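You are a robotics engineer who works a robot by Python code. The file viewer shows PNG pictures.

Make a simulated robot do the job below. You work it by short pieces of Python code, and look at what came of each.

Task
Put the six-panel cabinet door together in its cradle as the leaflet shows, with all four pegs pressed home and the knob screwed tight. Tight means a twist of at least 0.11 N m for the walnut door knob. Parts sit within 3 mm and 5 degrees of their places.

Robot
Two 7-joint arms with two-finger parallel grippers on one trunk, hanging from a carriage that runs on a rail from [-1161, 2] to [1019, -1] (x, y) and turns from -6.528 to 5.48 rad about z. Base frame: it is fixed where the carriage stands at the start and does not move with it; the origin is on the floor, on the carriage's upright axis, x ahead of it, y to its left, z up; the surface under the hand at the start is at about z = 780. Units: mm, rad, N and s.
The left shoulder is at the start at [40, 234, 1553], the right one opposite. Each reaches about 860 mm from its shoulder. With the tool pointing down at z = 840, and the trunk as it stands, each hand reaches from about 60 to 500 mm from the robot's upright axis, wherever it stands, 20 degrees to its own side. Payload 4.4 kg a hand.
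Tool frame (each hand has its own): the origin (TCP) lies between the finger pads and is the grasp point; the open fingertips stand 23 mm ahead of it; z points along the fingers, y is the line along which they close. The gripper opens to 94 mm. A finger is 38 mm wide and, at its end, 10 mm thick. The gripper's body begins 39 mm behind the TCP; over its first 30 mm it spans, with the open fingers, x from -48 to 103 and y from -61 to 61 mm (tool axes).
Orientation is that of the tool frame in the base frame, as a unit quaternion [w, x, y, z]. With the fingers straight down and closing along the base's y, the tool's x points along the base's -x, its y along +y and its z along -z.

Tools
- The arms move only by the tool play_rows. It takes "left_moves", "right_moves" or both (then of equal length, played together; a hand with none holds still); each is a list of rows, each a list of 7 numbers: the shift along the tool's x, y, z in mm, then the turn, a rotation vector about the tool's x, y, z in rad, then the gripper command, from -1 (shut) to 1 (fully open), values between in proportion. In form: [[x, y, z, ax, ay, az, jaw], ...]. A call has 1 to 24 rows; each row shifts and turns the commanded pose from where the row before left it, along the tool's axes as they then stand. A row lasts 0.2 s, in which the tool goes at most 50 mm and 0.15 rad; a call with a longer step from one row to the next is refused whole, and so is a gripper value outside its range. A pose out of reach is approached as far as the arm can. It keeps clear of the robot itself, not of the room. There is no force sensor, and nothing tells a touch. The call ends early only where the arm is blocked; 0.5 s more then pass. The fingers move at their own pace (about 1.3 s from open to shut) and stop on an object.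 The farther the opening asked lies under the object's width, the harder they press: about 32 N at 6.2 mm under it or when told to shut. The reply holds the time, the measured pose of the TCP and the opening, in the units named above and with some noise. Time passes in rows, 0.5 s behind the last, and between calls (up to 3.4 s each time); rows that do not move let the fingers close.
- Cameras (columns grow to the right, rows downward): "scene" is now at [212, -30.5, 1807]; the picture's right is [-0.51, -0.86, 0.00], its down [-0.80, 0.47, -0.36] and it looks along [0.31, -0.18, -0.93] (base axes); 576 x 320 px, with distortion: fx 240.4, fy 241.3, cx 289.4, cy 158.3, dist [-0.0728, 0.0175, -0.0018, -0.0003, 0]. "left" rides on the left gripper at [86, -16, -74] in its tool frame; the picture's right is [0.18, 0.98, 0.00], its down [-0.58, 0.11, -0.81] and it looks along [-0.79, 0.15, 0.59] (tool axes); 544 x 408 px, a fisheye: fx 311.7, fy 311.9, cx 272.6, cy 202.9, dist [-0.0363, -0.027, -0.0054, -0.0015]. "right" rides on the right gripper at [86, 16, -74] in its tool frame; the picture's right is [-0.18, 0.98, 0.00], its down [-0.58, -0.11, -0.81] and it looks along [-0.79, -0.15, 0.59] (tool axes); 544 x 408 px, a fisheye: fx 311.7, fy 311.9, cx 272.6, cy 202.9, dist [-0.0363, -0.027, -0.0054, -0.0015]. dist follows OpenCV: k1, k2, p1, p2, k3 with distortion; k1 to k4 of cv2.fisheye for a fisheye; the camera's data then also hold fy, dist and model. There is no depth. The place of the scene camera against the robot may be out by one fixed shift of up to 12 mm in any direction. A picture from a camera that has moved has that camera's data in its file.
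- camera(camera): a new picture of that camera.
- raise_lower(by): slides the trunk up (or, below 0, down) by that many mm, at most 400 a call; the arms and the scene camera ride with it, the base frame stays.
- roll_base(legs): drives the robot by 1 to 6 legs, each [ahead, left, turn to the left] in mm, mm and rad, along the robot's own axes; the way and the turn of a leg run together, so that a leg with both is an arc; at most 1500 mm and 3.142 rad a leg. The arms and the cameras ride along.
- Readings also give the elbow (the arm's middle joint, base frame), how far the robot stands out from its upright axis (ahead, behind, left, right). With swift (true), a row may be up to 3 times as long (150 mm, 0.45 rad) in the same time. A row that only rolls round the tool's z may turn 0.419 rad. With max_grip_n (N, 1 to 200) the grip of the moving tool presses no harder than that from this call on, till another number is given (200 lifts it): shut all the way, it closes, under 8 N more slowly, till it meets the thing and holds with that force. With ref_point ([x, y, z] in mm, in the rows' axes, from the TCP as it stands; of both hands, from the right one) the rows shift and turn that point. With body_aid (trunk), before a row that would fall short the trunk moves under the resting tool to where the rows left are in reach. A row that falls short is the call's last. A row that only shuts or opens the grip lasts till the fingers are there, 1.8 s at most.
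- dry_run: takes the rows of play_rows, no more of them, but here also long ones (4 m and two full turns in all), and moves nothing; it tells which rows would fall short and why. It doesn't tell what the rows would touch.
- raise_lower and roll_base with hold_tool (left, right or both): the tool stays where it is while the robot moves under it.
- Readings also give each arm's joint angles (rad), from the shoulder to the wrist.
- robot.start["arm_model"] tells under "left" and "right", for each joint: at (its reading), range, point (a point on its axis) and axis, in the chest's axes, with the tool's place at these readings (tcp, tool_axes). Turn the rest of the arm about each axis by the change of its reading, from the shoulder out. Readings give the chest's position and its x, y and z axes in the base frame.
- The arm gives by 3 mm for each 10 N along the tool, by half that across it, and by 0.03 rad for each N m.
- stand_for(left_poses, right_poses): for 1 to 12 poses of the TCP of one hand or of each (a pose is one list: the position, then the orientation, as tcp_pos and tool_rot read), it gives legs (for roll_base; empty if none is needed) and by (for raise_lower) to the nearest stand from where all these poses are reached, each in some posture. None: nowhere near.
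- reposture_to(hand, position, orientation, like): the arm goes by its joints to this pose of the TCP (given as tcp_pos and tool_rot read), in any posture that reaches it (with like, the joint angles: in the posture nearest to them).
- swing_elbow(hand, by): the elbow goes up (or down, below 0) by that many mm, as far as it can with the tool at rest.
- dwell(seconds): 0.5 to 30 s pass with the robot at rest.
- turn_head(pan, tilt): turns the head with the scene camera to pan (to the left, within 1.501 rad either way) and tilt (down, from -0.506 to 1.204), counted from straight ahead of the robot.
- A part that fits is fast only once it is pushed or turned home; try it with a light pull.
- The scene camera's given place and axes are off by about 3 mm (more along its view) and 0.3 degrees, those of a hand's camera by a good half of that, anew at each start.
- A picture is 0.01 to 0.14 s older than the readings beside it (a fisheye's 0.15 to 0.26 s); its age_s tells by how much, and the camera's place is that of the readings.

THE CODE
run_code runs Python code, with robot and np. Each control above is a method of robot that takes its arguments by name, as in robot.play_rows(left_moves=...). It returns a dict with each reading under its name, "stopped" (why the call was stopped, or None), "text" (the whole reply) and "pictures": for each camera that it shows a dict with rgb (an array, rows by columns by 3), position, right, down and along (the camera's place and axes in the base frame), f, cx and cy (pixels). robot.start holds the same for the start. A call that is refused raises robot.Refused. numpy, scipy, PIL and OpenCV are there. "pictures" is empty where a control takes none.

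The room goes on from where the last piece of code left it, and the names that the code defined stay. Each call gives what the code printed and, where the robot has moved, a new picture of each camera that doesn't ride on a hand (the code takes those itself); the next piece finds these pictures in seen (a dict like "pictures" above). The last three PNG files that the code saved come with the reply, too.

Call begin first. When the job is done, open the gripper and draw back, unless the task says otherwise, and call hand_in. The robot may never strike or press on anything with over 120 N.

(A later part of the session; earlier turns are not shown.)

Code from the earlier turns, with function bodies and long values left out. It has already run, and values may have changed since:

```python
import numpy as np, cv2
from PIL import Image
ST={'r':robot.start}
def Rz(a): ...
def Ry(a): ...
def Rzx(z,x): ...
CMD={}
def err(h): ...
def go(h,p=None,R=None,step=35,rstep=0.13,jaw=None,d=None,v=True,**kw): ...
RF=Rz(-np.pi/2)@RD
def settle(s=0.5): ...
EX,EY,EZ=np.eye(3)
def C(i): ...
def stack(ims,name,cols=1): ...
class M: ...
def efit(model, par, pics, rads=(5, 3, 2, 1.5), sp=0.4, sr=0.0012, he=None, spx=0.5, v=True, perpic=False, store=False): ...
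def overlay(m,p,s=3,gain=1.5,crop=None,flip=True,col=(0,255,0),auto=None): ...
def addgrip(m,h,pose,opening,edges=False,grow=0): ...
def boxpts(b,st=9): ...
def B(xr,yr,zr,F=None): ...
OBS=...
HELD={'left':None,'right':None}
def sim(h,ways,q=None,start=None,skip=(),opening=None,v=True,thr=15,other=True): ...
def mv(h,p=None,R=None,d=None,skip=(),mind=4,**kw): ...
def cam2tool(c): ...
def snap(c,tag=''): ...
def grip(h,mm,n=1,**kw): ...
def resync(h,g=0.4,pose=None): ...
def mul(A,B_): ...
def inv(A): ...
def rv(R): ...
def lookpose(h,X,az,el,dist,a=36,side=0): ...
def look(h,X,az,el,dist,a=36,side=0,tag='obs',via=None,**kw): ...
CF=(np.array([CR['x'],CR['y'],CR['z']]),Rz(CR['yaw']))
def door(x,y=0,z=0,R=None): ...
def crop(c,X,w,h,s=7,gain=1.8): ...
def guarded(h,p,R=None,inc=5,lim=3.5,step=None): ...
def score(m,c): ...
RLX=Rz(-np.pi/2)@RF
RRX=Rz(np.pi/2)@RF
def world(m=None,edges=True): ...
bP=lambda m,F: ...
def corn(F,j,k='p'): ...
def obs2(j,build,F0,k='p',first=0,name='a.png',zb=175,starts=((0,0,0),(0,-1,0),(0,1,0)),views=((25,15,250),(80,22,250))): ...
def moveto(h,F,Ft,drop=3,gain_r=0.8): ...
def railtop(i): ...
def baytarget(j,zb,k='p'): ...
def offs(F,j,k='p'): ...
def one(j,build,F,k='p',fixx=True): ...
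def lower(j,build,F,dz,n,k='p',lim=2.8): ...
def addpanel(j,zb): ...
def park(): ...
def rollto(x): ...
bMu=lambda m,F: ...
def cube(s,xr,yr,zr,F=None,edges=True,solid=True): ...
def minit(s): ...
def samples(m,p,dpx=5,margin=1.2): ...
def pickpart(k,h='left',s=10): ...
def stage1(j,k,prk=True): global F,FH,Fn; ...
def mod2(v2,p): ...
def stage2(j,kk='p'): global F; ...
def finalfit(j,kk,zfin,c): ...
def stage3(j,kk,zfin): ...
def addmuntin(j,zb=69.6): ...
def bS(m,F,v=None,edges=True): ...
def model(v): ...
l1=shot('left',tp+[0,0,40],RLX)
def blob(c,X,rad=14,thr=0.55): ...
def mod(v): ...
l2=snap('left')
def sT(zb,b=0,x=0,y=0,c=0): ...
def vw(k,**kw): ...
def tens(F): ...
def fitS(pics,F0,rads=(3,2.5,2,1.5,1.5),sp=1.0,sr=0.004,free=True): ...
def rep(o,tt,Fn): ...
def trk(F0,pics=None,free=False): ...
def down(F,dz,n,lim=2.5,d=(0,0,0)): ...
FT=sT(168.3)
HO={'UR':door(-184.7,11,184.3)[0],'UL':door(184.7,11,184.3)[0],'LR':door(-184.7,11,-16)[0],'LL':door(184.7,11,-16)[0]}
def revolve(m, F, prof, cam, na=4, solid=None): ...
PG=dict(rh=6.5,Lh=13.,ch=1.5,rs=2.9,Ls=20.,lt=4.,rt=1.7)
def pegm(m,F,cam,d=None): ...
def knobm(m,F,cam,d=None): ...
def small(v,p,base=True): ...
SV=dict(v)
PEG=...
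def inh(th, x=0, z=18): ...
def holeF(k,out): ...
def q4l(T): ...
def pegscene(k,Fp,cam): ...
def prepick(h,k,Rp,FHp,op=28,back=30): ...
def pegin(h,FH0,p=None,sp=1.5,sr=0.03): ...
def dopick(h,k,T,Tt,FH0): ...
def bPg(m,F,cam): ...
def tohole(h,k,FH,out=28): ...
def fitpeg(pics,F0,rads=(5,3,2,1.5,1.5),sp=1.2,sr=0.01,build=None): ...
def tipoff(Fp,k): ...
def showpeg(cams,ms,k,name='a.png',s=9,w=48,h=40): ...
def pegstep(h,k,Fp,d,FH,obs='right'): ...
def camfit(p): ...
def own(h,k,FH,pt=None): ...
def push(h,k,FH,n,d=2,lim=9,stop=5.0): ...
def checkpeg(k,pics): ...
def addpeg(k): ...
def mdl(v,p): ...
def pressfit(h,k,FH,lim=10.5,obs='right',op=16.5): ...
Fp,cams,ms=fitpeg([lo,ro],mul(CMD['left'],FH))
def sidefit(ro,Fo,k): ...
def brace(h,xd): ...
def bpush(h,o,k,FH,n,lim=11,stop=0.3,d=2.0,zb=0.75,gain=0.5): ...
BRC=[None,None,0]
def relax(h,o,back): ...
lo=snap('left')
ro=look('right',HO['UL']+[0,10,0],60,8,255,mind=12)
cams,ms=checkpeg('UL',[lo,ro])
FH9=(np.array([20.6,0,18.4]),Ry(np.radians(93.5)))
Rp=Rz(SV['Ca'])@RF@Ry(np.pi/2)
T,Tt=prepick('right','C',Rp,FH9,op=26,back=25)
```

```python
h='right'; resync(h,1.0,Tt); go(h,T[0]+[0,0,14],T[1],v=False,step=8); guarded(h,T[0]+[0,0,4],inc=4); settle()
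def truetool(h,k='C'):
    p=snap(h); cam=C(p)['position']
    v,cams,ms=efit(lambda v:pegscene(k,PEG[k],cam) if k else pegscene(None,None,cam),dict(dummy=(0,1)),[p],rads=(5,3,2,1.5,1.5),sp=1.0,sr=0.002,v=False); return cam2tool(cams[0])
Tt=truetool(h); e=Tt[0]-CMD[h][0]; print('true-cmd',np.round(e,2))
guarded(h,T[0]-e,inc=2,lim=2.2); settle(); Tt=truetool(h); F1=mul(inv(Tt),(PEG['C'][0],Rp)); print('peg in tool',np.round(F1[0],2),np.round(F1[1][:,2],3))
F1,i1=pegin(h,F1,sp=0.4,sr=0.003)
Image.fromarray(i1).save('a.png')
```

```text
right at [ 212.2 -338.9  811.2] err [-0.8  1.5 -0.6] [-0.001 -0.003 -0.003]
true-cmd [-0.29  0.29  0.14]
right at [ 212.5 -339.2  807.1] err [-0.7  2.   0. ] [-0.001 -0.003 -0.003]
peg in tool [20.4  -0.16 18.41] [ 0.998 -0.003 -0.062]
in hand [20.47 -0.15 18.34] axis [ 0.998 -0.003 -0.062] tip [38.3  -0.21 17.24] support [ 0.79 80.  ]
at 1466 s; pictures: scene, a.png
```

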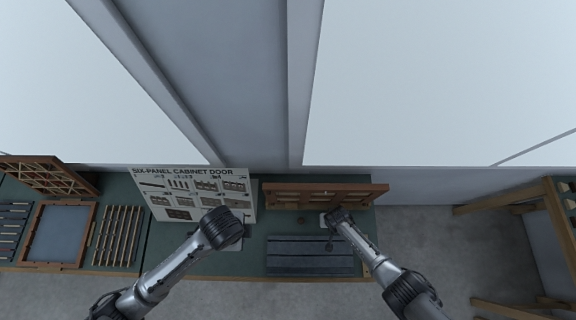

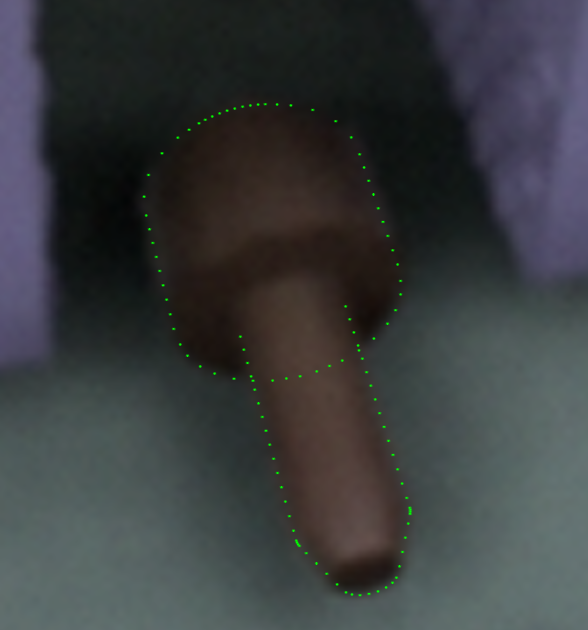

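```python
grip(h,17); r=grip(h,0); settle(); assert 10<r[h+'_opening']<13.5
F1=(F1[0]*[1,0,1],F1[1]); F2,i2=pegin(h,F1,sp=0.4,sr=0.02)
go(h,d=[0,4,25],step=6,v=False); settle(); F3,i3=pegin(h,F1,sp=0.4,sr=0.02)
PEG.pop('C'); OBS.pop('pegC'); HELD[h]=F3[0]+boxpts(((-3,3),(-3,3),(0,18)),3)@F3[1].T; FH=F3
stack([i2,i3],'a.png',2)
mv('right',d=[0,60,60],v=False); mv('right',[190,-250,1100],v=False); resync('right',0.5)
rollto(160)
RIN=Rzx(-EY,-EZ)   # peg frame at the hole with the hand above
tin=mul((HO['UR']+CF[1]@np.array([0,28.,0]),CF[1]@Rzx(-EY,EZ)),inv(FH)); print(np.round(tin[0],1),np.round(tin[1],2))
sim('right',[([60,-270,1120],RRX),(tin[0]+[0,20,70],tin[1]),tin],thr=40)
for az,el,d in ((-60,5,255),(-50,5,255)):
    p,R=lookpose('left',HO['UR']+[0,10,0],az,el,d); print(np.round(p)); sim('left',[(p,R)],thr=25)
```

```text
right opening 16.4 err [-1.8  1.7 -1.5] [-0.001 -0.003 -0.003]
right opening 11.3 err [-1.6  1.7 -1.5] [-0.001  0.005 -0.001]
in hand [19.7  -0.86 17.56] axis [ 0.998 -0.018 -0.056] tip [37.53 -1.18 16.57] support [ 0.74 50.  ]
in hand [19.67 -0.78 17.29] axis [ 0.999 -0.017 -0.04 ] tip [37.51 -1.08 16.58] support [ 0.92 49.  ]
base [157.0, -0.3, -1.568] stopped None
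[  72.8 -359.8 1052.8] [[-0.02 -1.   -0.  ]
 [-1.    0.02  0.04]
 [-0.04  0.   -1.  ]]
  -> [  60. -270. 1120.] q [ 0.33  0.55 -1.15  2.19  0.54 -1.78 -0.28] e 0.0 {}
  -> [  73. -340. 1123.] q [ 0.75  0.56 -1.45  2.01  0.85 -1.57 -1.7 ] e 0.0 {}
  -> [  73. -360. 1053.] q [ 0.7   0.51 -1.48  1.78  0.79 -1.41 -1.81] e 0.0 {'hand-rail3': 30.4, 'held-rail3': 16.2, 'hand-ten3': 36.1, 'held-ten3': 18.0, 'hand-dp2_90': 35.0, 'held-dp2_90': 20.6, 'hand-tstile': 27.5, 'held-tstile': 10.0}
[ 192. -328. 1074.]
  -> [ 192. -328. 1074.] q [-0.19  0.24 -0.49  1.93  0.69 -0.99 -0.8 ] e 0.0 {}
[ 178. -308. 1074.]
  -> [ 178. -308. 1074.] q [-0.28  0.19 -0.52  1.98  0.47 -0.9  -0.6 ] e 0.0 {}
at 1475 s; pictures: scene, a.png
```

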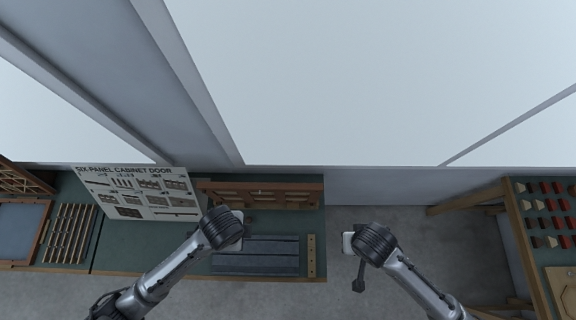

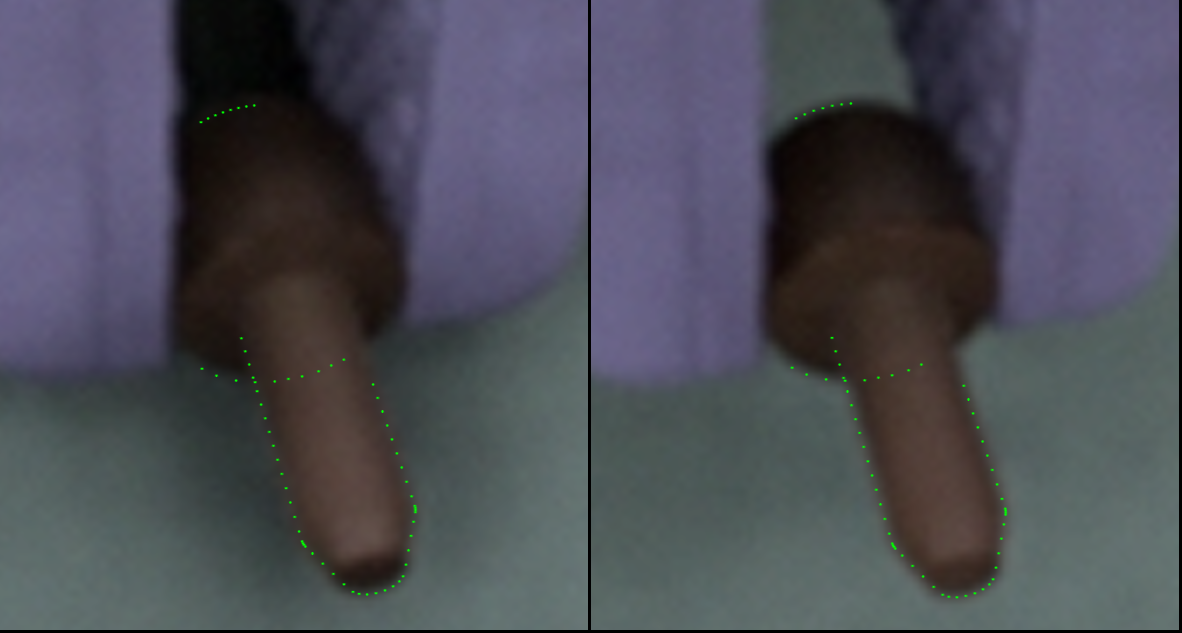

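```python
FH=(np.array([20.1,-0.4,17.8]),Rz(-0.008)@Ry(np.radians(93.0)))
tin=mul(holeF('UR',28),inv(FH))
mv('right',[60,-270,1120],RRX,v=False); mv('right',tin[0]+[0,20,70],tin[1],v=False); resync('right',0.5); mv('right',tin[0]+[0,14,8],v=False); resync('right',0.5); mv('right',tin[0],tin[1],step=8); settle()
grip('left',94)
XU=HO['UR']+[0,14,0]
l1=look('left',XU,-62,-3,235,mind=12); l2=look('left',XU,-35,-30,235,mind=12); ro=snap('right')
Fp,cams,ms=fitpeg([l1,l2,ro],mul(CMD['right'],FH),rads=(4,3,2,1.5,1.5),sp=1.0); tipoff(Fp,'UR'); tipoff(mul(cam2tool(cams[2]),FH),'UR')
stack([overlay(m,c,7,1.8,auto=(XU,44,40)) for m,c in zip(ms[:2],cams[:2])]+[overlay(ms[2],cams[2],2.2,1.5,auto=(XU,140,125))],'a.png',3)
```

```text
right cmd [  73.  -359.6 1053.5] err [ 0.6 -0.  -1. ] [-0.004  0.003  0.001] open 11.3
left opening 94.0 err [ 1.2 -0.4 -0.2] [0. 0. 0.]
Traceback (most recent call last):
  File "code163", line 6, in <module>
    l1=look('left',XU,-62,-3,235,mind=12); l2=look('left',XU,-35,-30,235,mind=12); ro=snap('right')
  File "code28", line 10, in look
    mv(h,p,R,v=False,**kw); resync(h,0.3); settle(); return snap(h,tag)
    ~~^^^^^^^^^^^^^^^^^^^^
RuntimeError: too near: {'hand-tstile': 7.1}
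at 1486 s; pictures: scene
```

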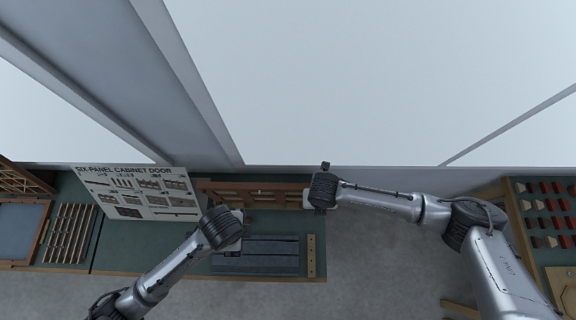

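```python
l1=look('left',XU,-55,0,255,mind=12); l2=look('left',XU,-6,-4,240,mind=12); ro=snap('right')
Fp,cams,ms=fitpeg([l1,l2,ro],mul(CMD['right'],FH),rads=(4,3,2,1.5,1.5),sp=1.0); tipoff(Fp,'UR'); tipoff(mul(cam2tool(cams[2]),FH),'UR')
stack([overlay(m,c,7,1.8,auto=(XU,44,40)) for m,c in zip(ms[:2],cams[:2])]+[overlay(ms[2],cams[2],2.2,1.5,auto=(XU,140,125))],'a.png',3)
```

```text
tip x -1.35 z 1.12 out 10.50 | axis x -0.002 z 0.005
  tip x 2.14 z -0.18 out 9.89 | axis x 0.003 z 0.002
at 1492 s; pictures: scene, a.png
```

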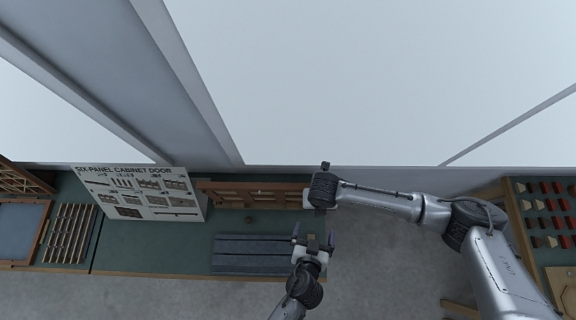

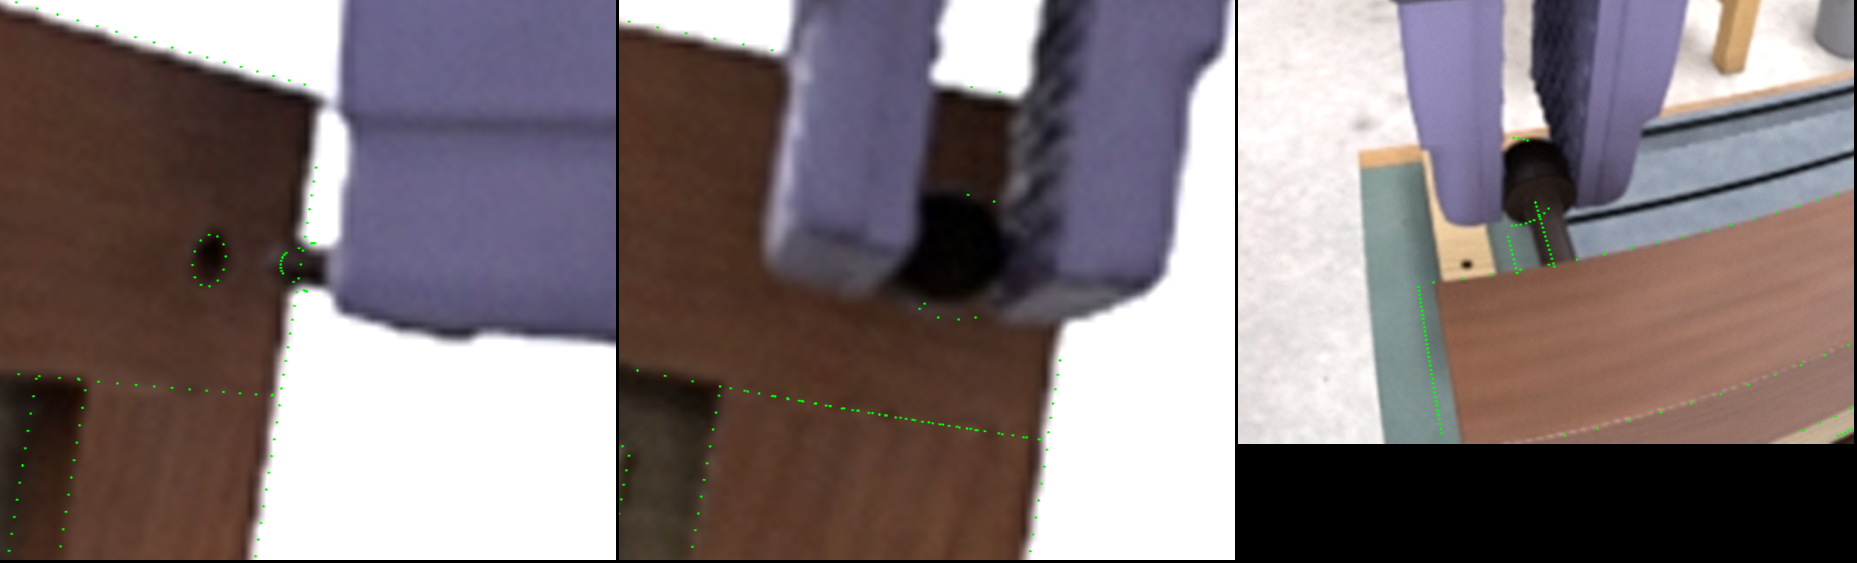

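```python
cs=[camfit(p) for p in (l1,l2,ro)]
for (c_,m_),p in zip(cs,(l1,l2,ro)): print(np.round(c_['position']-C(p)['position'],2),np.round(score(m_,c_),2))
Fo=mul(cam2tool(cs[2][0]),FH); tipoff(Fo,'UR'); tipoff(mul(CMD['right'],FH),'UR')
def ov(c_,Fp,s,w,h):
    m=world(); pegm(m,Fp,c_['position']); c2=dict(c_); c2['mask']=np.ones_like(c_['mask']) if c_['mask'][5,272] else np.zeros_like(c_['mask']); return overlay(m,c_,s,2.0,auto=(XU,w,h))
stack([ov(cs[0][0],Fo,11,36,30),ov(cs[1][0],Fo,11,36,30),ov(cs[2][0],Fo,4,100,82),overlay(cs[2][1],cs[2][0],1.45,1.4)],'a.png',2)
```

```text
[-0.78  0.84  0.51] 0.69
[0.61 0.46 1.35] 0.71
[ 0.21 -0.37 -0.57] 0.59
  tip x 2.10 z -0.21 out 9.92 | axis x 0.003 z 0.002
  tip x -0.00 z 0.00 out 10.14 | axis x -0.000 z 0.000
at 1492 s; pictures: a.png
```

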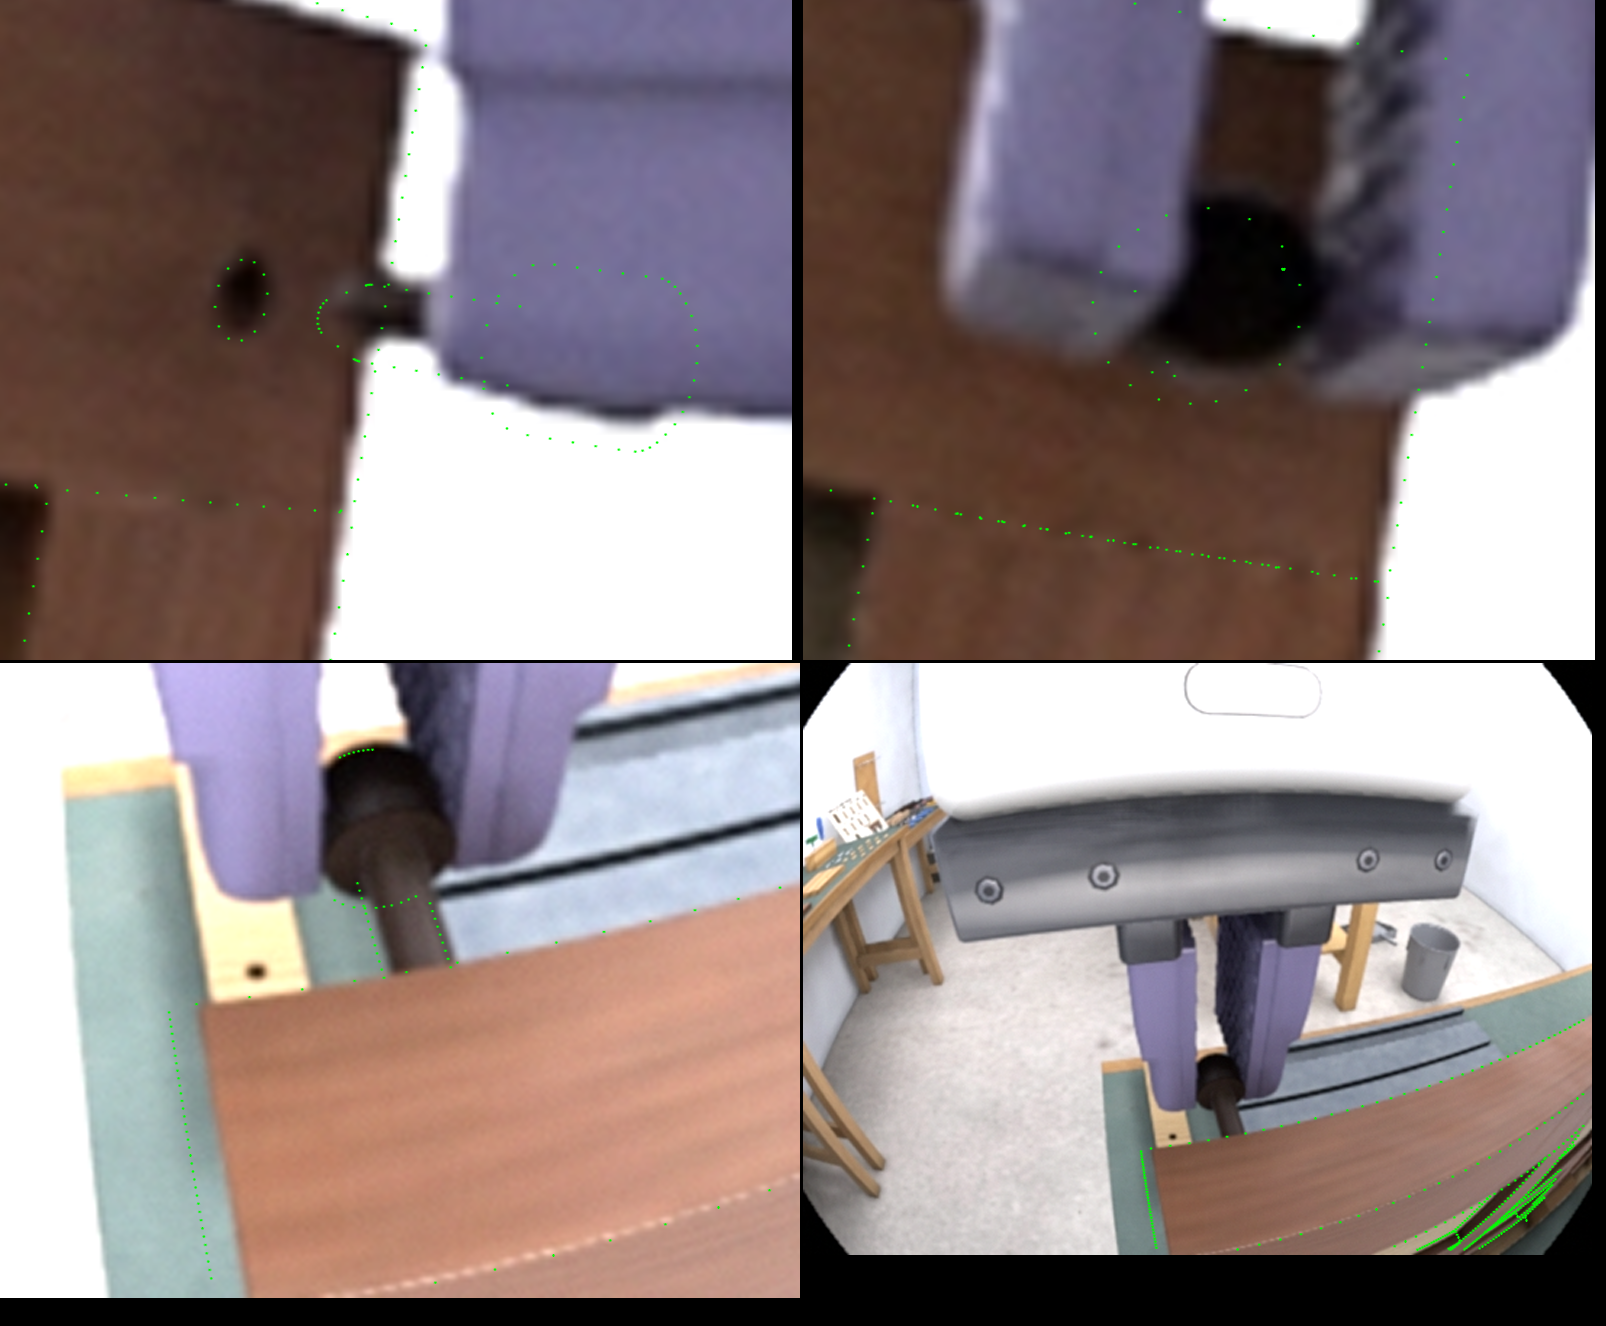

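```python
def camfit2(p):
    v_,cams,ms=efit(lambda v_,p:bS(M(),FT),dict(dummy=(0,1)),[p],rads=(12,8,5,3,2,1.5),sp=1.5,sr=0.002,perpic=True,v=False); return cams[0],ms[0]
c_,m_=camfit2(ro); Fo=mul(cam2tool(c_),FH); tipoff(Fo,'UR')
go('right',d=[0,-7.5,-0.8],step=2.5,v=False); settle(); ro=snap('right'); l2=snap('left'); l1=look('left',XU,-55,0,255,mind=12)
c_,m_=camfit2(ro); Fo=mul(cam2tool(c_),FH); tipoff(Fo,'UR')
cs=[camfit(p) for p in (l1,l2)]; Fh=(np.array([HO['UR'][0],Fo[0][1],HO['UR'][2]]),Fo[1])
stack([ov(cs[0][0],Fh,11,36,30),ov(cs[1][0],Fh,11,36,30),ov(c_,Fh,4,100,82)],'a.png',2)
```

```text
tip x 0.42 z 0.20 out 9.70 | axis x 0.001 z 0.002
  tip x 0.37 z -0.71 out 1.96 | axis x 0.001 z 0.004
at 1496 s; pictures: scene, a.png
```

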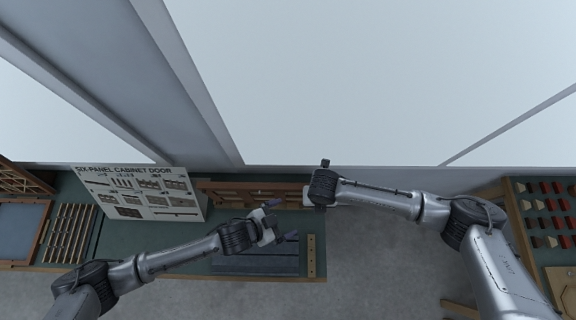

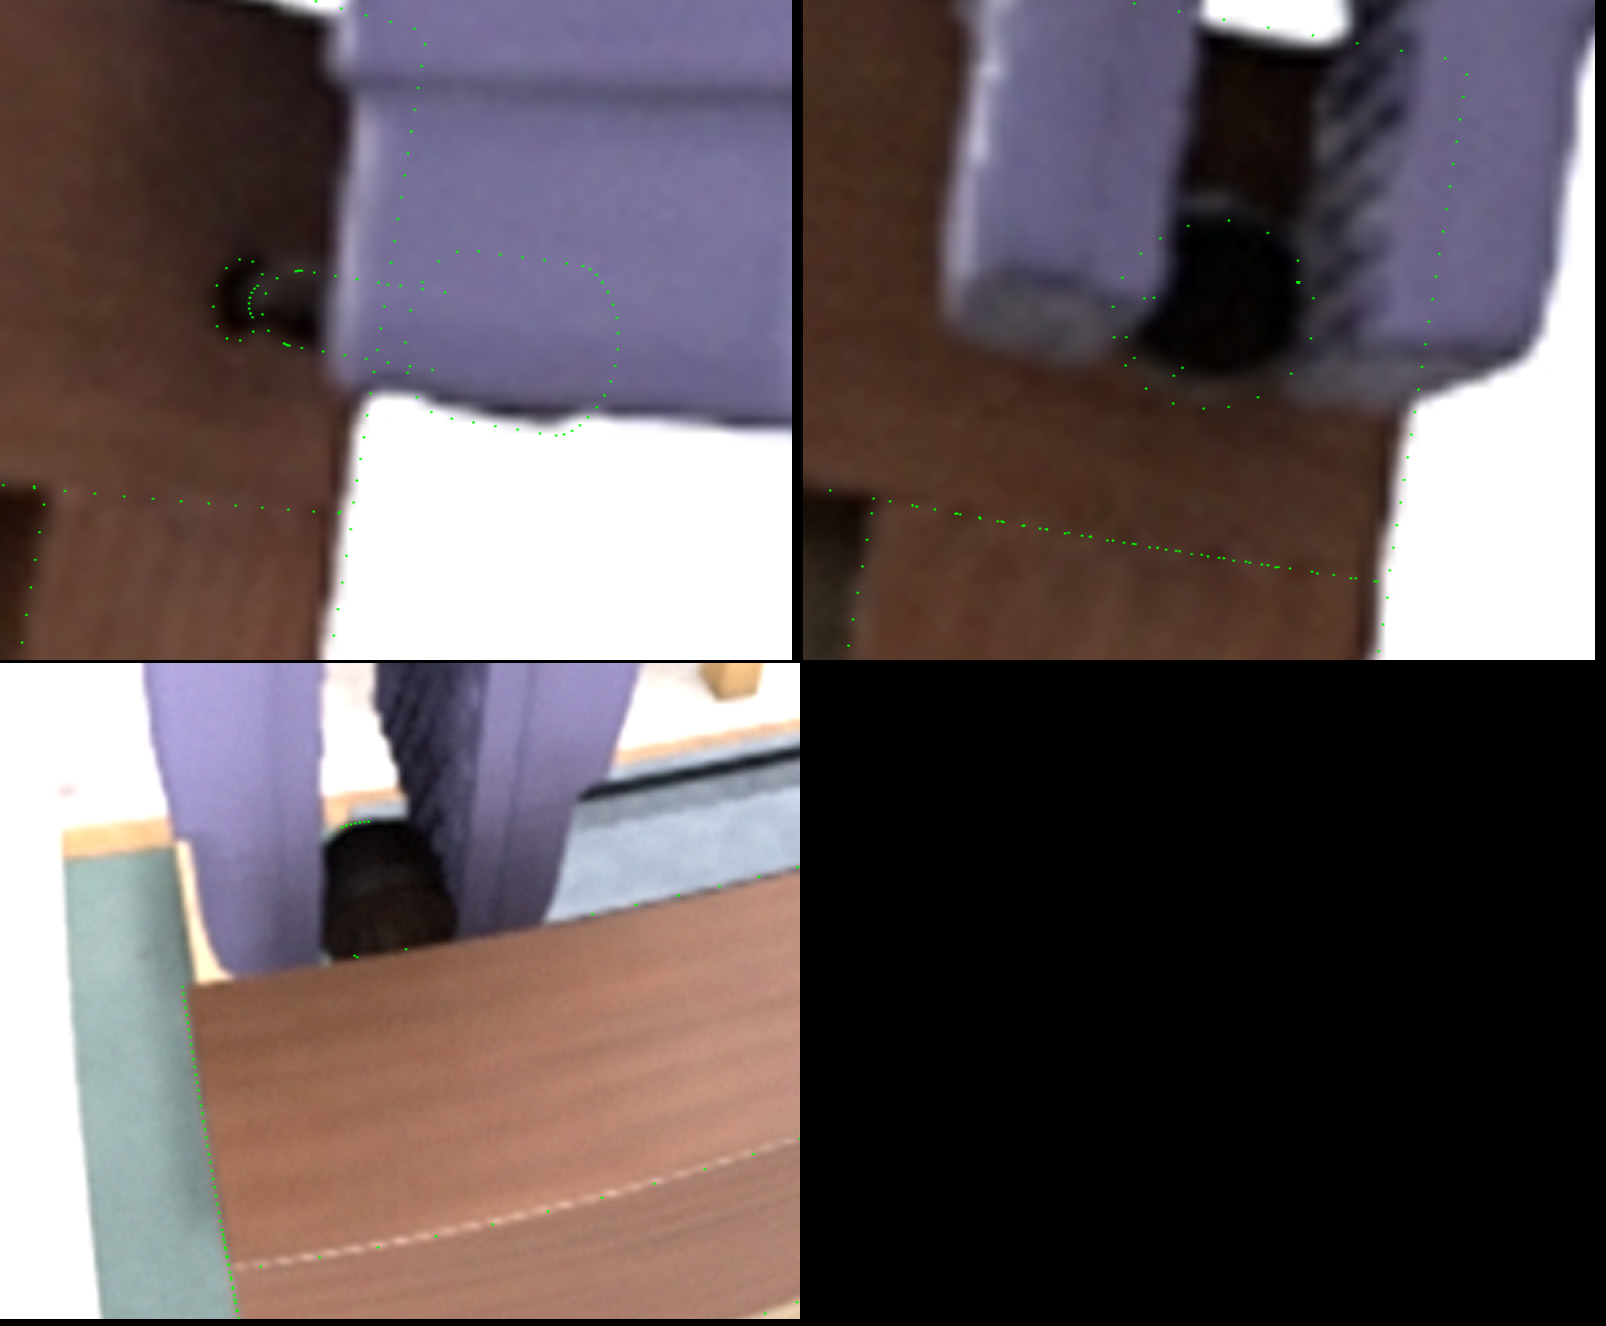

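```python
camfit_w=camfit
def own(h,k,FH,pt=None):
    p=snap(h); c_,m_=(camfit2 if USE2[0] else camfit)(p); Tt=cam2tool(c_); t2=CF[1].T@(mul(Tt,FH)[0]-HO[k]); lag=CF[1].T@(Tt[0]-CMD[h][0])
    print('head out %.2f (tip %.2f) x %.2f z %.2f | cmd y %.1f lag'%(t2[1],t2[1]-PG['Ls'],t2[0],t2[2],CMD[h][0][1]),np.round(lag,1),'err',*err(h)); return t2,lag,c_
USE2=[True]
t2,lag,c_=push('right','UR',FH,4,lim=1.8,stop=12.5)
l1=snap('left'); Image.fromarray(crop(l1,XU,40,32,10,2.0)).save('b.png')
assert t2[1]<14.5
mv('left',d=[60,40,20],v=False)
Rb=CF[1]@RLX; BR=door(-52,0,208.3+23-16)[0]
sim('left',[([BR[0]+70,-300,1120],Rb),(BR+[0,0,40],Rb),(BR,Rb)],thr=30,opening=40)
```

```text
head out 19.22 (tip 1.36) x 0.20 z -0.95 | cmd y -369.1 lag [ 0.2  0.8 -0.2] err [ 0.1 -0.8 -0.5] [-0.003 -0.002  0.002]
head out 16.97 (tip -0.89) x 0.35 z -0.92 | cmd y -371.1 lag [ 0.3  0.5 -0.2] err [ 0.6  0.7 -0.2] [-0.004  0.003  0.001]
head out 14.82 (tip -3.04) x 0.27 z -1.12 | cmd y -373.1 lag [ 0.3  0.4 -0.4] err [ 2.3 -1.1  0.4] [-0.001 -0.     0.001]
head out 13.06 (tip -4.80) x -0.25 z -0.24 | cmd y -375.1 lag [-0.2  0.6  0.6] err [-0.1 -1.2 -1.3] [-0.001 -0.     0.001]
  -> [ 276. -300. 1120.] q [ 0.76  0.66 -1.57  2.14  0.77 -1.51 -0.07] e 0.0 {}
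  -> [ 206. -418. 1106.] q [ 0.87  0.4  -1.5   1.71  0.91 -1.46 -0.26] e 0.0 {'hand-tstile': 25.6, 'other': 25.9}
  -> [ 206. -418. 1066.] q [ 0.83  0.37 -1.52  1.61  0.87 -1.38 -0.29] e 0.0 {'hand-rail2': 25.4, 'hand-ten2': 17.0, 'hand-dp1_90': 23.9, 'hand-dp2_90': 24.3, 'hand-tstile': 9.0, 'other': 16.5}
at 1499 s; pictures: scene, b.png
```

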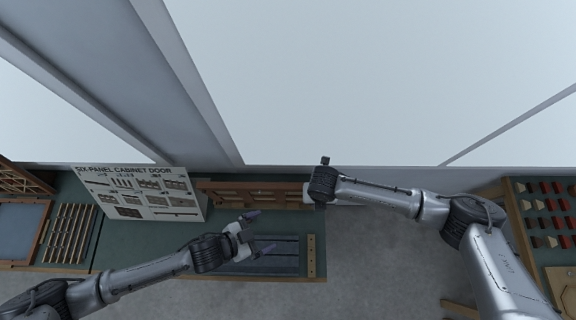

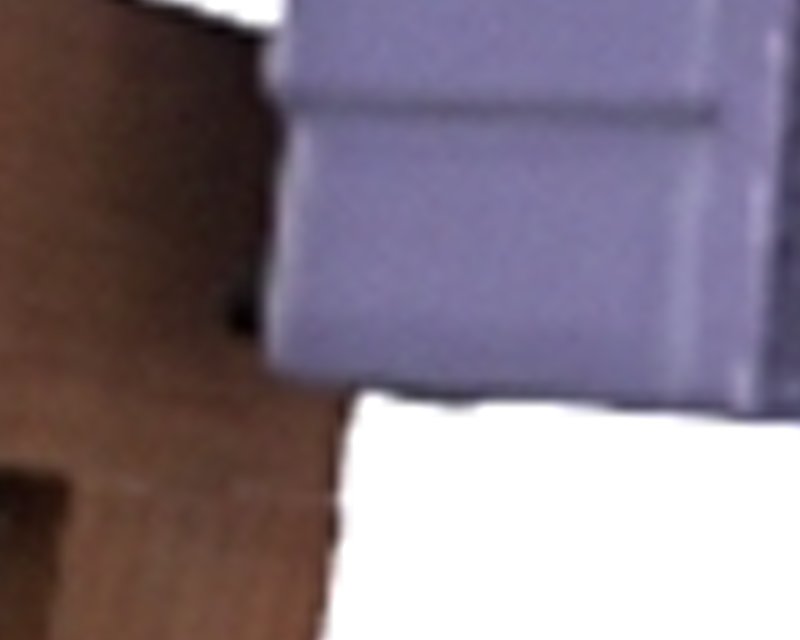

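```python
im=brace('left',-45)
t2,lag,c_=own('right','UR',FH)
BRC[:]=[None,None,0]
t2,lag,c_=bpush('right','left','UR',FH,12,lim=7.0,stop=0.6,d=1.7,gain=0.55)
stack([im,overlay(bS(M(),FT),c_,1.6,1.3)],'a.png',2)
```

```text
left opening 40.5 err [-0.8  0.1  0.4] [-0.001 -0.005 -0.001]
true-cmd [-0.79  0.92 -1.89] [-0.0048 -0.0027 -0.0097]
left at [ 212.9 -417.9 1065.7] err [0.8 0.5 2.4] [0.002 0.004 0.003]
offset [-0.16 -0.74 -1.09]
left opening 27.1 err [ 0.8 -0.5  2.7] [0.002 0.004 0.003]
left opening 22.0 err [ 0.8 -0.5  2.7] [0.002 0.004 0.003]
head out 12.73 (tip -5.13) x -0.33 z 0.01 | cmd y -375.1 lag [-0.3  0.3  0.8] err [-0.1 -1.2 -1.3] [-0.001 -0.     0.001]
head out 12.44 (tip -5.42) x -0.48 z 0.26 | cmd y -376.8 lag [-0.4  1.6  1.1] err [-0.2 -0.8  1. ] [-0.001 -0.     0.001]
      brace cmd +0.0 moved [-0.6 -2.2 -0.6]
head out 11.81 (tip -6.05) x -0.36 z -0.23 | cmd y -378.5 lag [-0.3  2.7  0.6] err [ 0.9 -2.2 -0.5] [-0.003  0.001  0.001]
      brace cmd +1.2 moved [-0.7 -2.2  0.4]
head out 10.30 (tip -7.56) x -0.40 z 0.02 | cmd y -380.2 lag [-0.3  2.9  0.8] err [ 0.8  1.  -0.6] [-0.001  0.003  0.001]
      brace cmd +1.2 moved [-0.7 -2.4  0.4]
head out 10.52 (tip -7.34) x -0.24 z -4.38 | cmd y -381.9 lag [-0.2  4.8 -3.6] err [ 1.6 -0.8 -0.2] [-0.001  0.003  0.001]
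      brace cmd +2.4 moved [-0.7  0.4 -1.1]
head out 6.82 (tip -11.04) x -0.17 z -2.86 | cmd y -383.6 lag [-0.2  2.8 -2.1] err [ 1.4  0.3 -0.1] [-0.001  0.003  0.001]
      brace cmd +1.3 moved [-1.  -1.6 -0.4]
head out 5.73 (tip -12.13) x -0.27 z -2.07 | cmd y -385.3 lag [-0.3  3.4 -1.3] err [ 0.2  1.3 -1. ] [-0.003  0.001  0.003]
      brace cmd +1.3 moved [-1.  -2.  -0.4]
head out 5.53 (tip -12.33) x -0.77 z -2.17 | cmd y -387.0 lag [-0.8  4.9 -1.3] err [2.  0.9 1. ] [-0.     0.001  0.001]
      brace cmd +2.4 moved [-0.4 -0.9 -0.3]
head out 4.41 (tip -13.45) x -0.73 z -1.21 | cmd y -388.7 lag [-0.7  5.4 -0.3] err [1.1 2.6 0.8] [0.004 0.003 0.001]
      brace cmd +2.4 moved [-0.4 -1.1 -0.3]
head out 3.31 (tip -14.55) x -0.74 z -0.69 | cmd y -390.4 lag [-0.7  6.   0.2] err [1.2 3.9 0.7] [0.004 0.003 0.001]
      brace cmd +2.4 moved [-0.4 -1.2 -0.3]
head out 2.82 (tip -15.04) x -0.78 z -0.70 | cmd y -392.1 lag [-0.8  7.2  0.2] err [ 0.6  4.2 -0.6] [0.006 0.001 0.001]
      brace cmd +3.7 moved [-1.3 -1.3  0. ]
at 1518 s; pictures: scene, a.png
```

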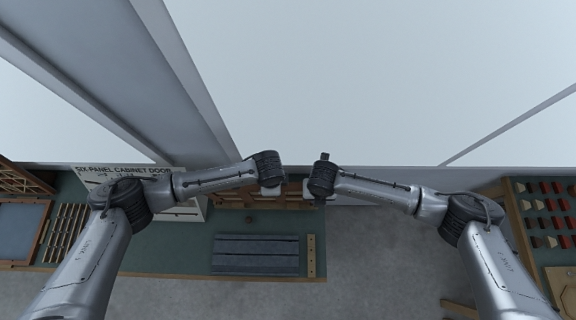

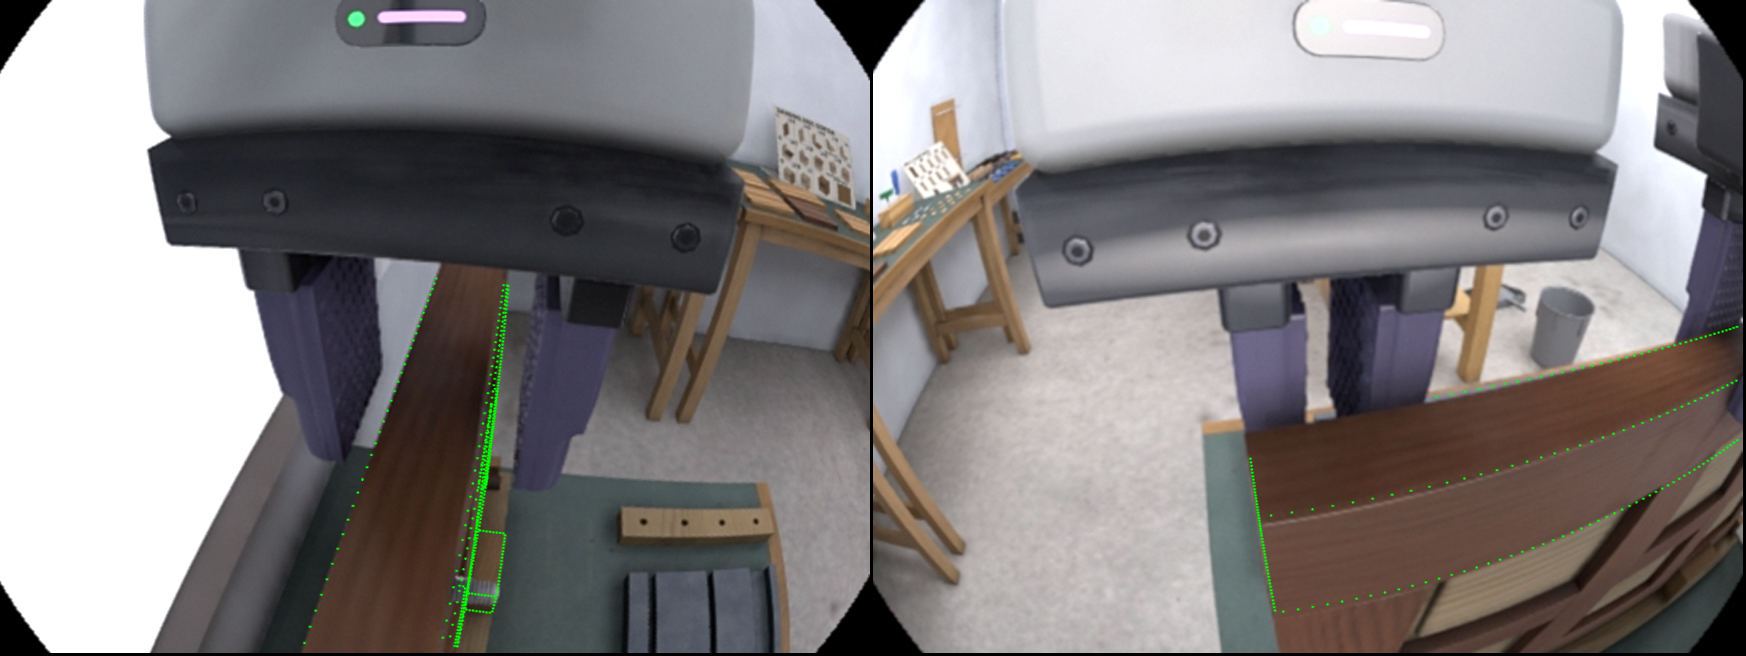

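```python
relax('right','left',7.0)
grip('right',22); settle(); HELD['right']=None
go('right',d=[0,18,0],step=6,v=False); go('right',d=[0,6,45],step=15,v=False)
grip('left',36); settle(); guarded('left',CMD['left'][0]+[0,0,28],inc=10); go('left',d=[0,0,20],v=False)
mv('left',[280,-300,1120],v=False); grip('left',94)
l1=look('left',XU,-55,0,255,mind=12)
def checkpeg(k,pics,starts=(0.5,3,6)):
    cp={p['id']:C(p)['position'] for p in pics}; res=[]
    def model(v_,p):
        m=world(); pegm(m,holeF(k,v_['o']),cp[p['id']])
        for h in CMD:
            if p['cam']!=h: addgrip(m,h,p['tools'][h],p['opens'][h],grow=1.5)
        return m
    for s in starts:
        v_,cams,ms=efit(model,dict(o=(s,2)),pics,rads=(4,3,2,1.5,1.5),sp=1.2,sr=0.003,perpic=True,v=False); sc=0
        for c_,mm in zip(cams,ms):
            m_=pegm(M(),holeF(k,v_['o']),c_['position']); m_.box=mm.box; sc+=score(m_,c_)
        res.append((sc,v_['o'],cams,ms))
    res.sort(key=lambda t:-t[0]); print(k,'head gap (score, mm)',[(round(float(r[0]),2),round(float(r[1]),2)) for r in res]); return res[0][2:]
cams,ms=checkpeg('UR',[l1]); stack([overlay(ms[0],cams[0],10,1.8,auto=(XU,44,36)),overlay(ms[0],cams[0],1.7,1.4)],'a.png',2)
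```

```text
(array([ 1. , -1.6, -0.9]), array([ 0.001,  0.003, -0.001])) (array([-0.1, -1.9,  2.2]), array([0.002, 0.004, 0.007]))
right opening 22.3 err [-0.2 -1.6  1.2] [ 0.003 -0.002 -0.001]
left opening 35.9 err [ 1.8 -2.1  1.2] [0.004 0.004 0.003]
left at [ 212.9 -417.1 1093.7] err [1.  0.1 2. ] [0.004 0.006 0.003]
left opening 94.0 err [1.1 0.4 1.1] [0.004 0.004 0.003]
UR head gap (score, mm) [(0.77, 3.78), (0.77, 3.73), (0.77, 3.84)]
at 1534 s; pictures: scene, a.png
```

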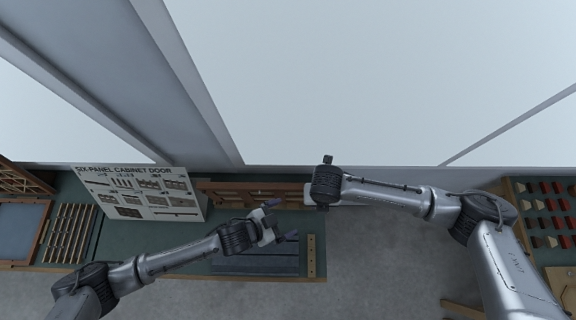

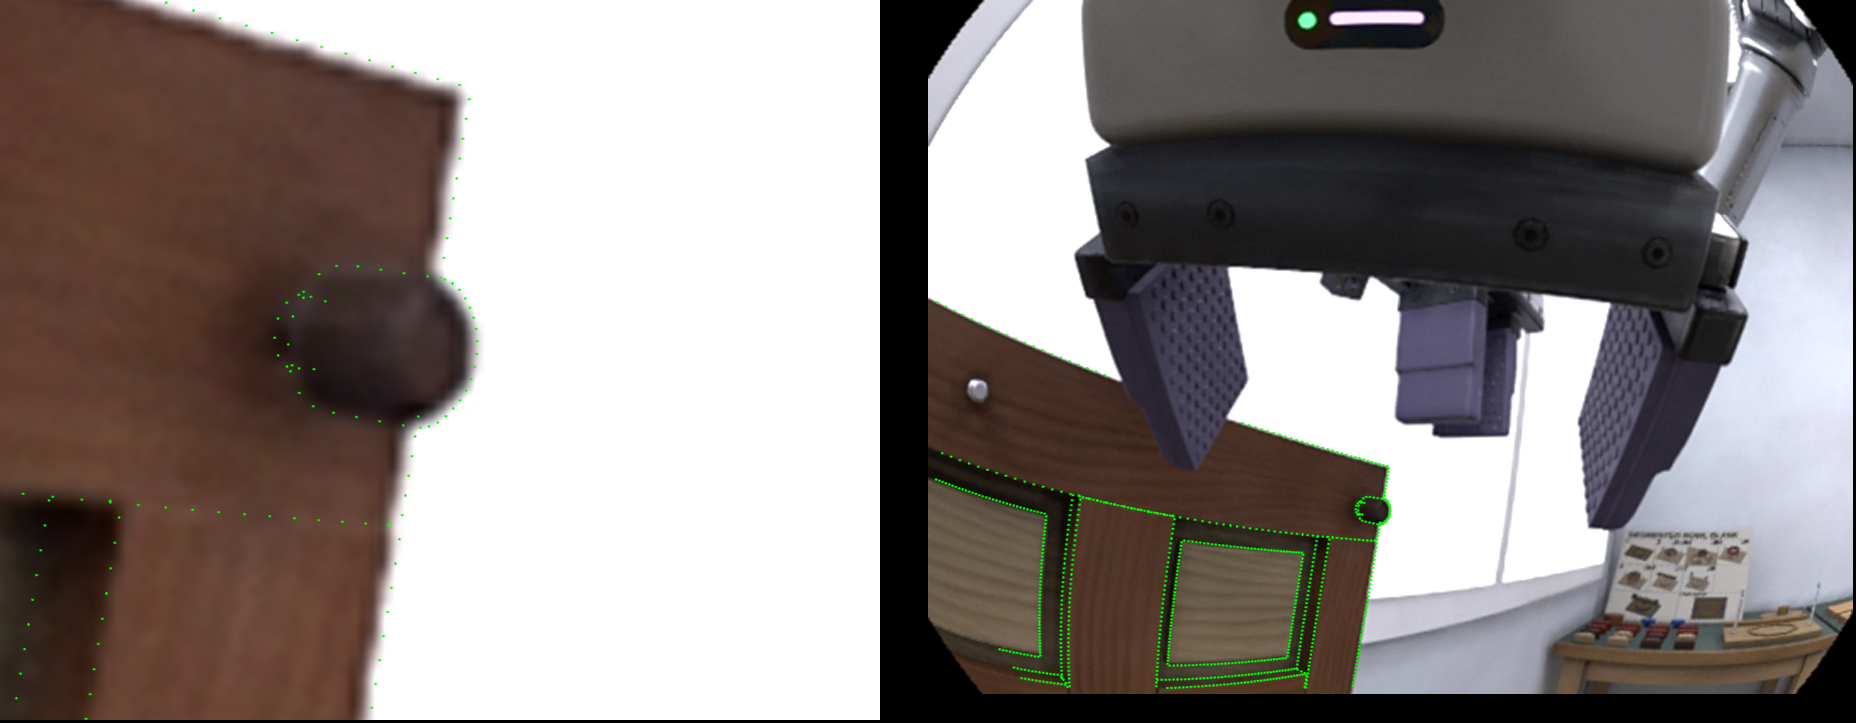

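```python
OBS['dpegUR']=B((-6.5,6.5),(-6.5,6.5),(-11,0),holeF('UR',4))
Rb=CF[1]@RRX; PN=door(-184.7,6.2,184.3-8+23)[0]
mv('right',[73,-370,1110],v=False); mv('right',[PN[0],-390,1110],Rb,v=False); resync('right',0.5); grip('right',58)
mv('right',PN+[0,0,45],v=False); settle(); c_,m_=camfit(snap('right')); Tt=cam2tool(c_); print('true-cmd',np.round(Tt[0]-CMD['right'][0],2),np.round(rv(Tt[1]@Rb.T),4))
resync('right',1.0,Tt); go('right',PN+[0,0,30],Rb,step=10,v=False); guarded('right',PN,inc=6); settle()
c_,m_=camfit(snap('right')); e=cam2tool(c_)[0]-PN; print('offset',np.round(e,2)); i1=overlay(m_,c_,1.6,1.4)
if abs(e[1])>0.8: go('right',d=[0,-e[1],0],step=2,v=False); settle()
grip('right',42); r=grip('right',0,n=3); settle(1.0); print(ST['r']['right_opening'])
stack([i1,overlay(M(),C(snap('right')),1.6,1.4) if False else crop(snap('right'),PN+[0,0,-10],150,100,2.9,1.5)],'a.png',2)
```

```text
right opening 58.5 err [ 0.5 -0.1  0.2] [-0.007 -0.003 -0.003]
true-cmd [0.5  0.11 1.42] [-0.0019 -0.0054 -0.0074]
right at [  73.2 -411.5 1049.7] err [-0.5 -2.4 -0.5] [0.004 0.004 0.003]
offset [-0.57 -0.55 -0.73]
right opening 42.4 err [-0.6 -2.3 -0.4] [0.004 0.004 0.001]
right opening 31.7 err [-0.7 -2.2 -0.6] [0.004 0.004 0.001]
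31.7
at 1552 s; pictures: scene, a.png
```

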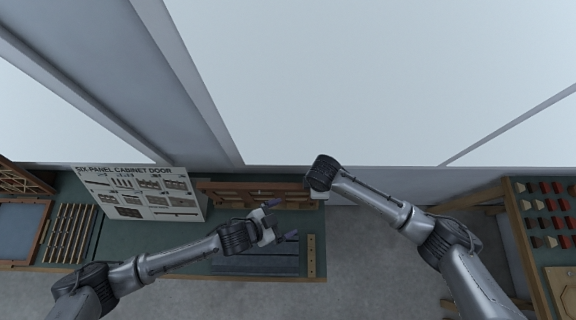

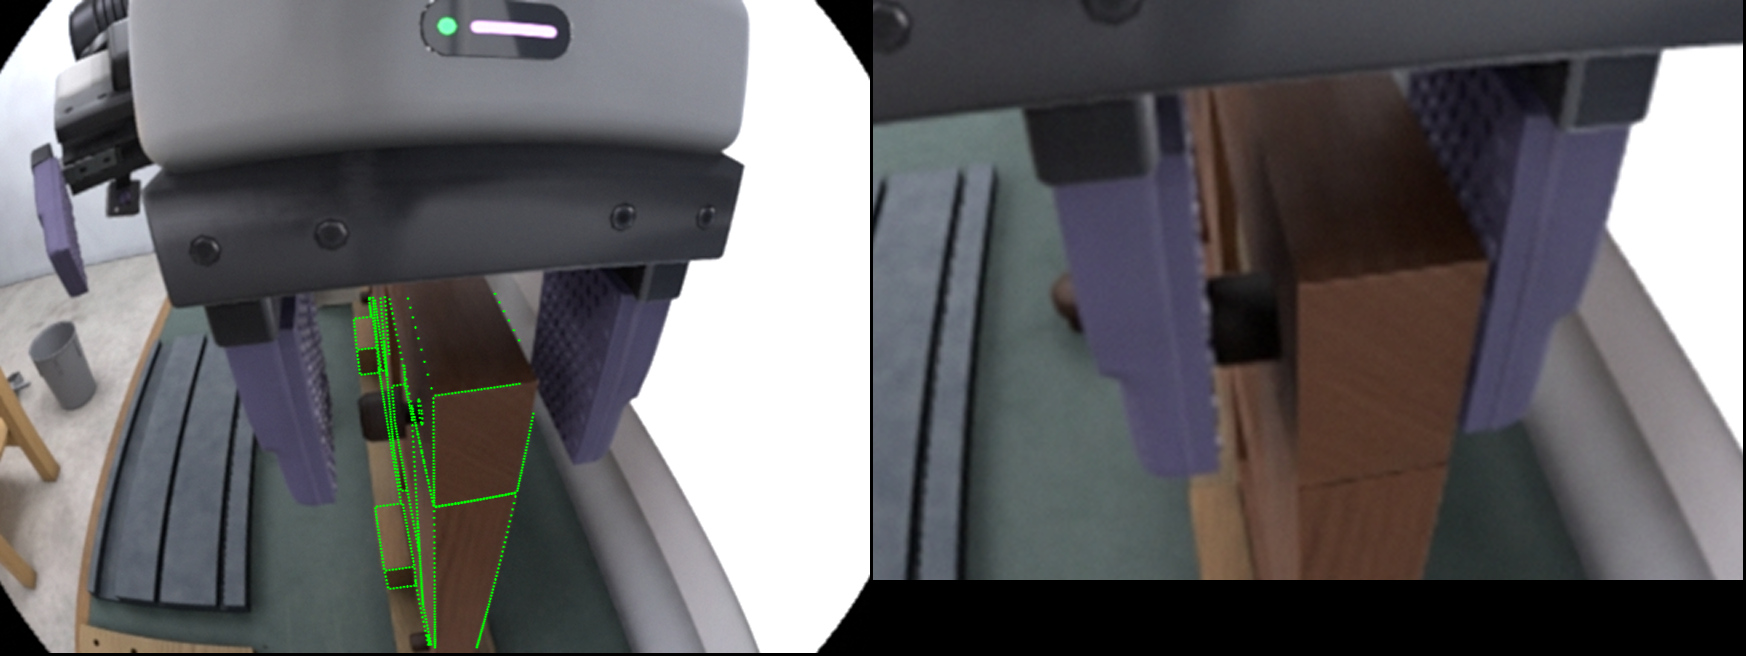

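```python
grip('right',52); settle(); guarded('right',CMD['right'][0]+[0,0,50],inc=12); addpeg('UR')
mv('right',[20,-300,1120],v=False); resync('right',0.5)
l1=snap('left'); cams,ms=checkpeg('UR',[l1]); i1=overlay(ms[0],cams[0],9,1.8,auto=(XU,44,36))
mv('left',d=[60,40,20],v=False); mv('left',[300,-290,1120],RLX,v=False); resync('left',0.5); grip('left',56)
rollto(300)
Rb=CF[1]@RLX; PN=door(184.7,5.2,184.3-8+23)[0]
mv('left',PN+[0,0,60],Rb,v=False); resync('left',0.5); mv('left',PN+[0,0,45],v=False); settle(); c_,m_=camfit(snap('left')); Tt=cam2tool(c_); print('true-cmd',np.round(Tt[0]-CMD['left'][0],2),np.round(rv(Tt[1]@Rb.T),4))
resync('left',1.0,Tt); go('left',PN+[0,0,30],Rb,step=10,v=False); guarded('left',PN,inc=6); settle()
c_,m_=camfit(snap('left')); e=cam2tool(c_)[0]-PN; print('offset',np.round(e,2))
if abs(e[1])>0.8: go('left',d=[0,-e[1],0],step=2,v=False); settle()
i2=crop(snap('left'),PN+[0,0,-10],130,100,3.2,1.5)
grip('left',39); r=grip('left',0,n=3); settle(1.0); print(ST['r']['left_opening'])
grip('left',52); settle(); guarded('left',CMD['left'][0]+[0,0,50],inc=12); mv('left',[420,-290,1110],v=False); resync('left',0.5)
stack([i1,i2],'a.png',2)
```

```text
right opening 51.6 err [-0.7 -2.2 -0.6] [0.004 0.004 0.001]
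right at [  73.2 -411.5 1099.7] err [-1.  -0.5 -1.7] [0.004 0.004 0.001]
UR head gap (score, mm) [(0.65, -0.52), (0.45, 2.74), (0.22, 8.82)]
left opening 56.0 err [ 0.6 -0.3  1. ] [-0.    -0.002  0.001]
base [296.5, -1.2, -1.565] stopped None
true-cmd [ 0.32 -0.2   1.15] [-0.0023 -0.0028  0.0007]
left at [ 442.6 -412.9 1049.7] err [ 0.5 -0.8 -1.3] [0.002 0.004 0.003]
offset [ 0.32 -1.03  0.15]
left opening 39.0 err [-0.4 -1.6 -0.5] [0.002 0.004 0.003]
left opening 31.7 err [-0.4 -1.6 -0.5] [0.002 0.004 0.001]
31.7
left opening 51.6 err [-0.4 -1.6 -0.6] [0.002 0.004 0.001]
left at [ 442.6 -411.9 1099.7] err [-2.6 -0.2  0.4] [0.    0.002 0.001]
at 1587 s; pictures: scene, a.png
```

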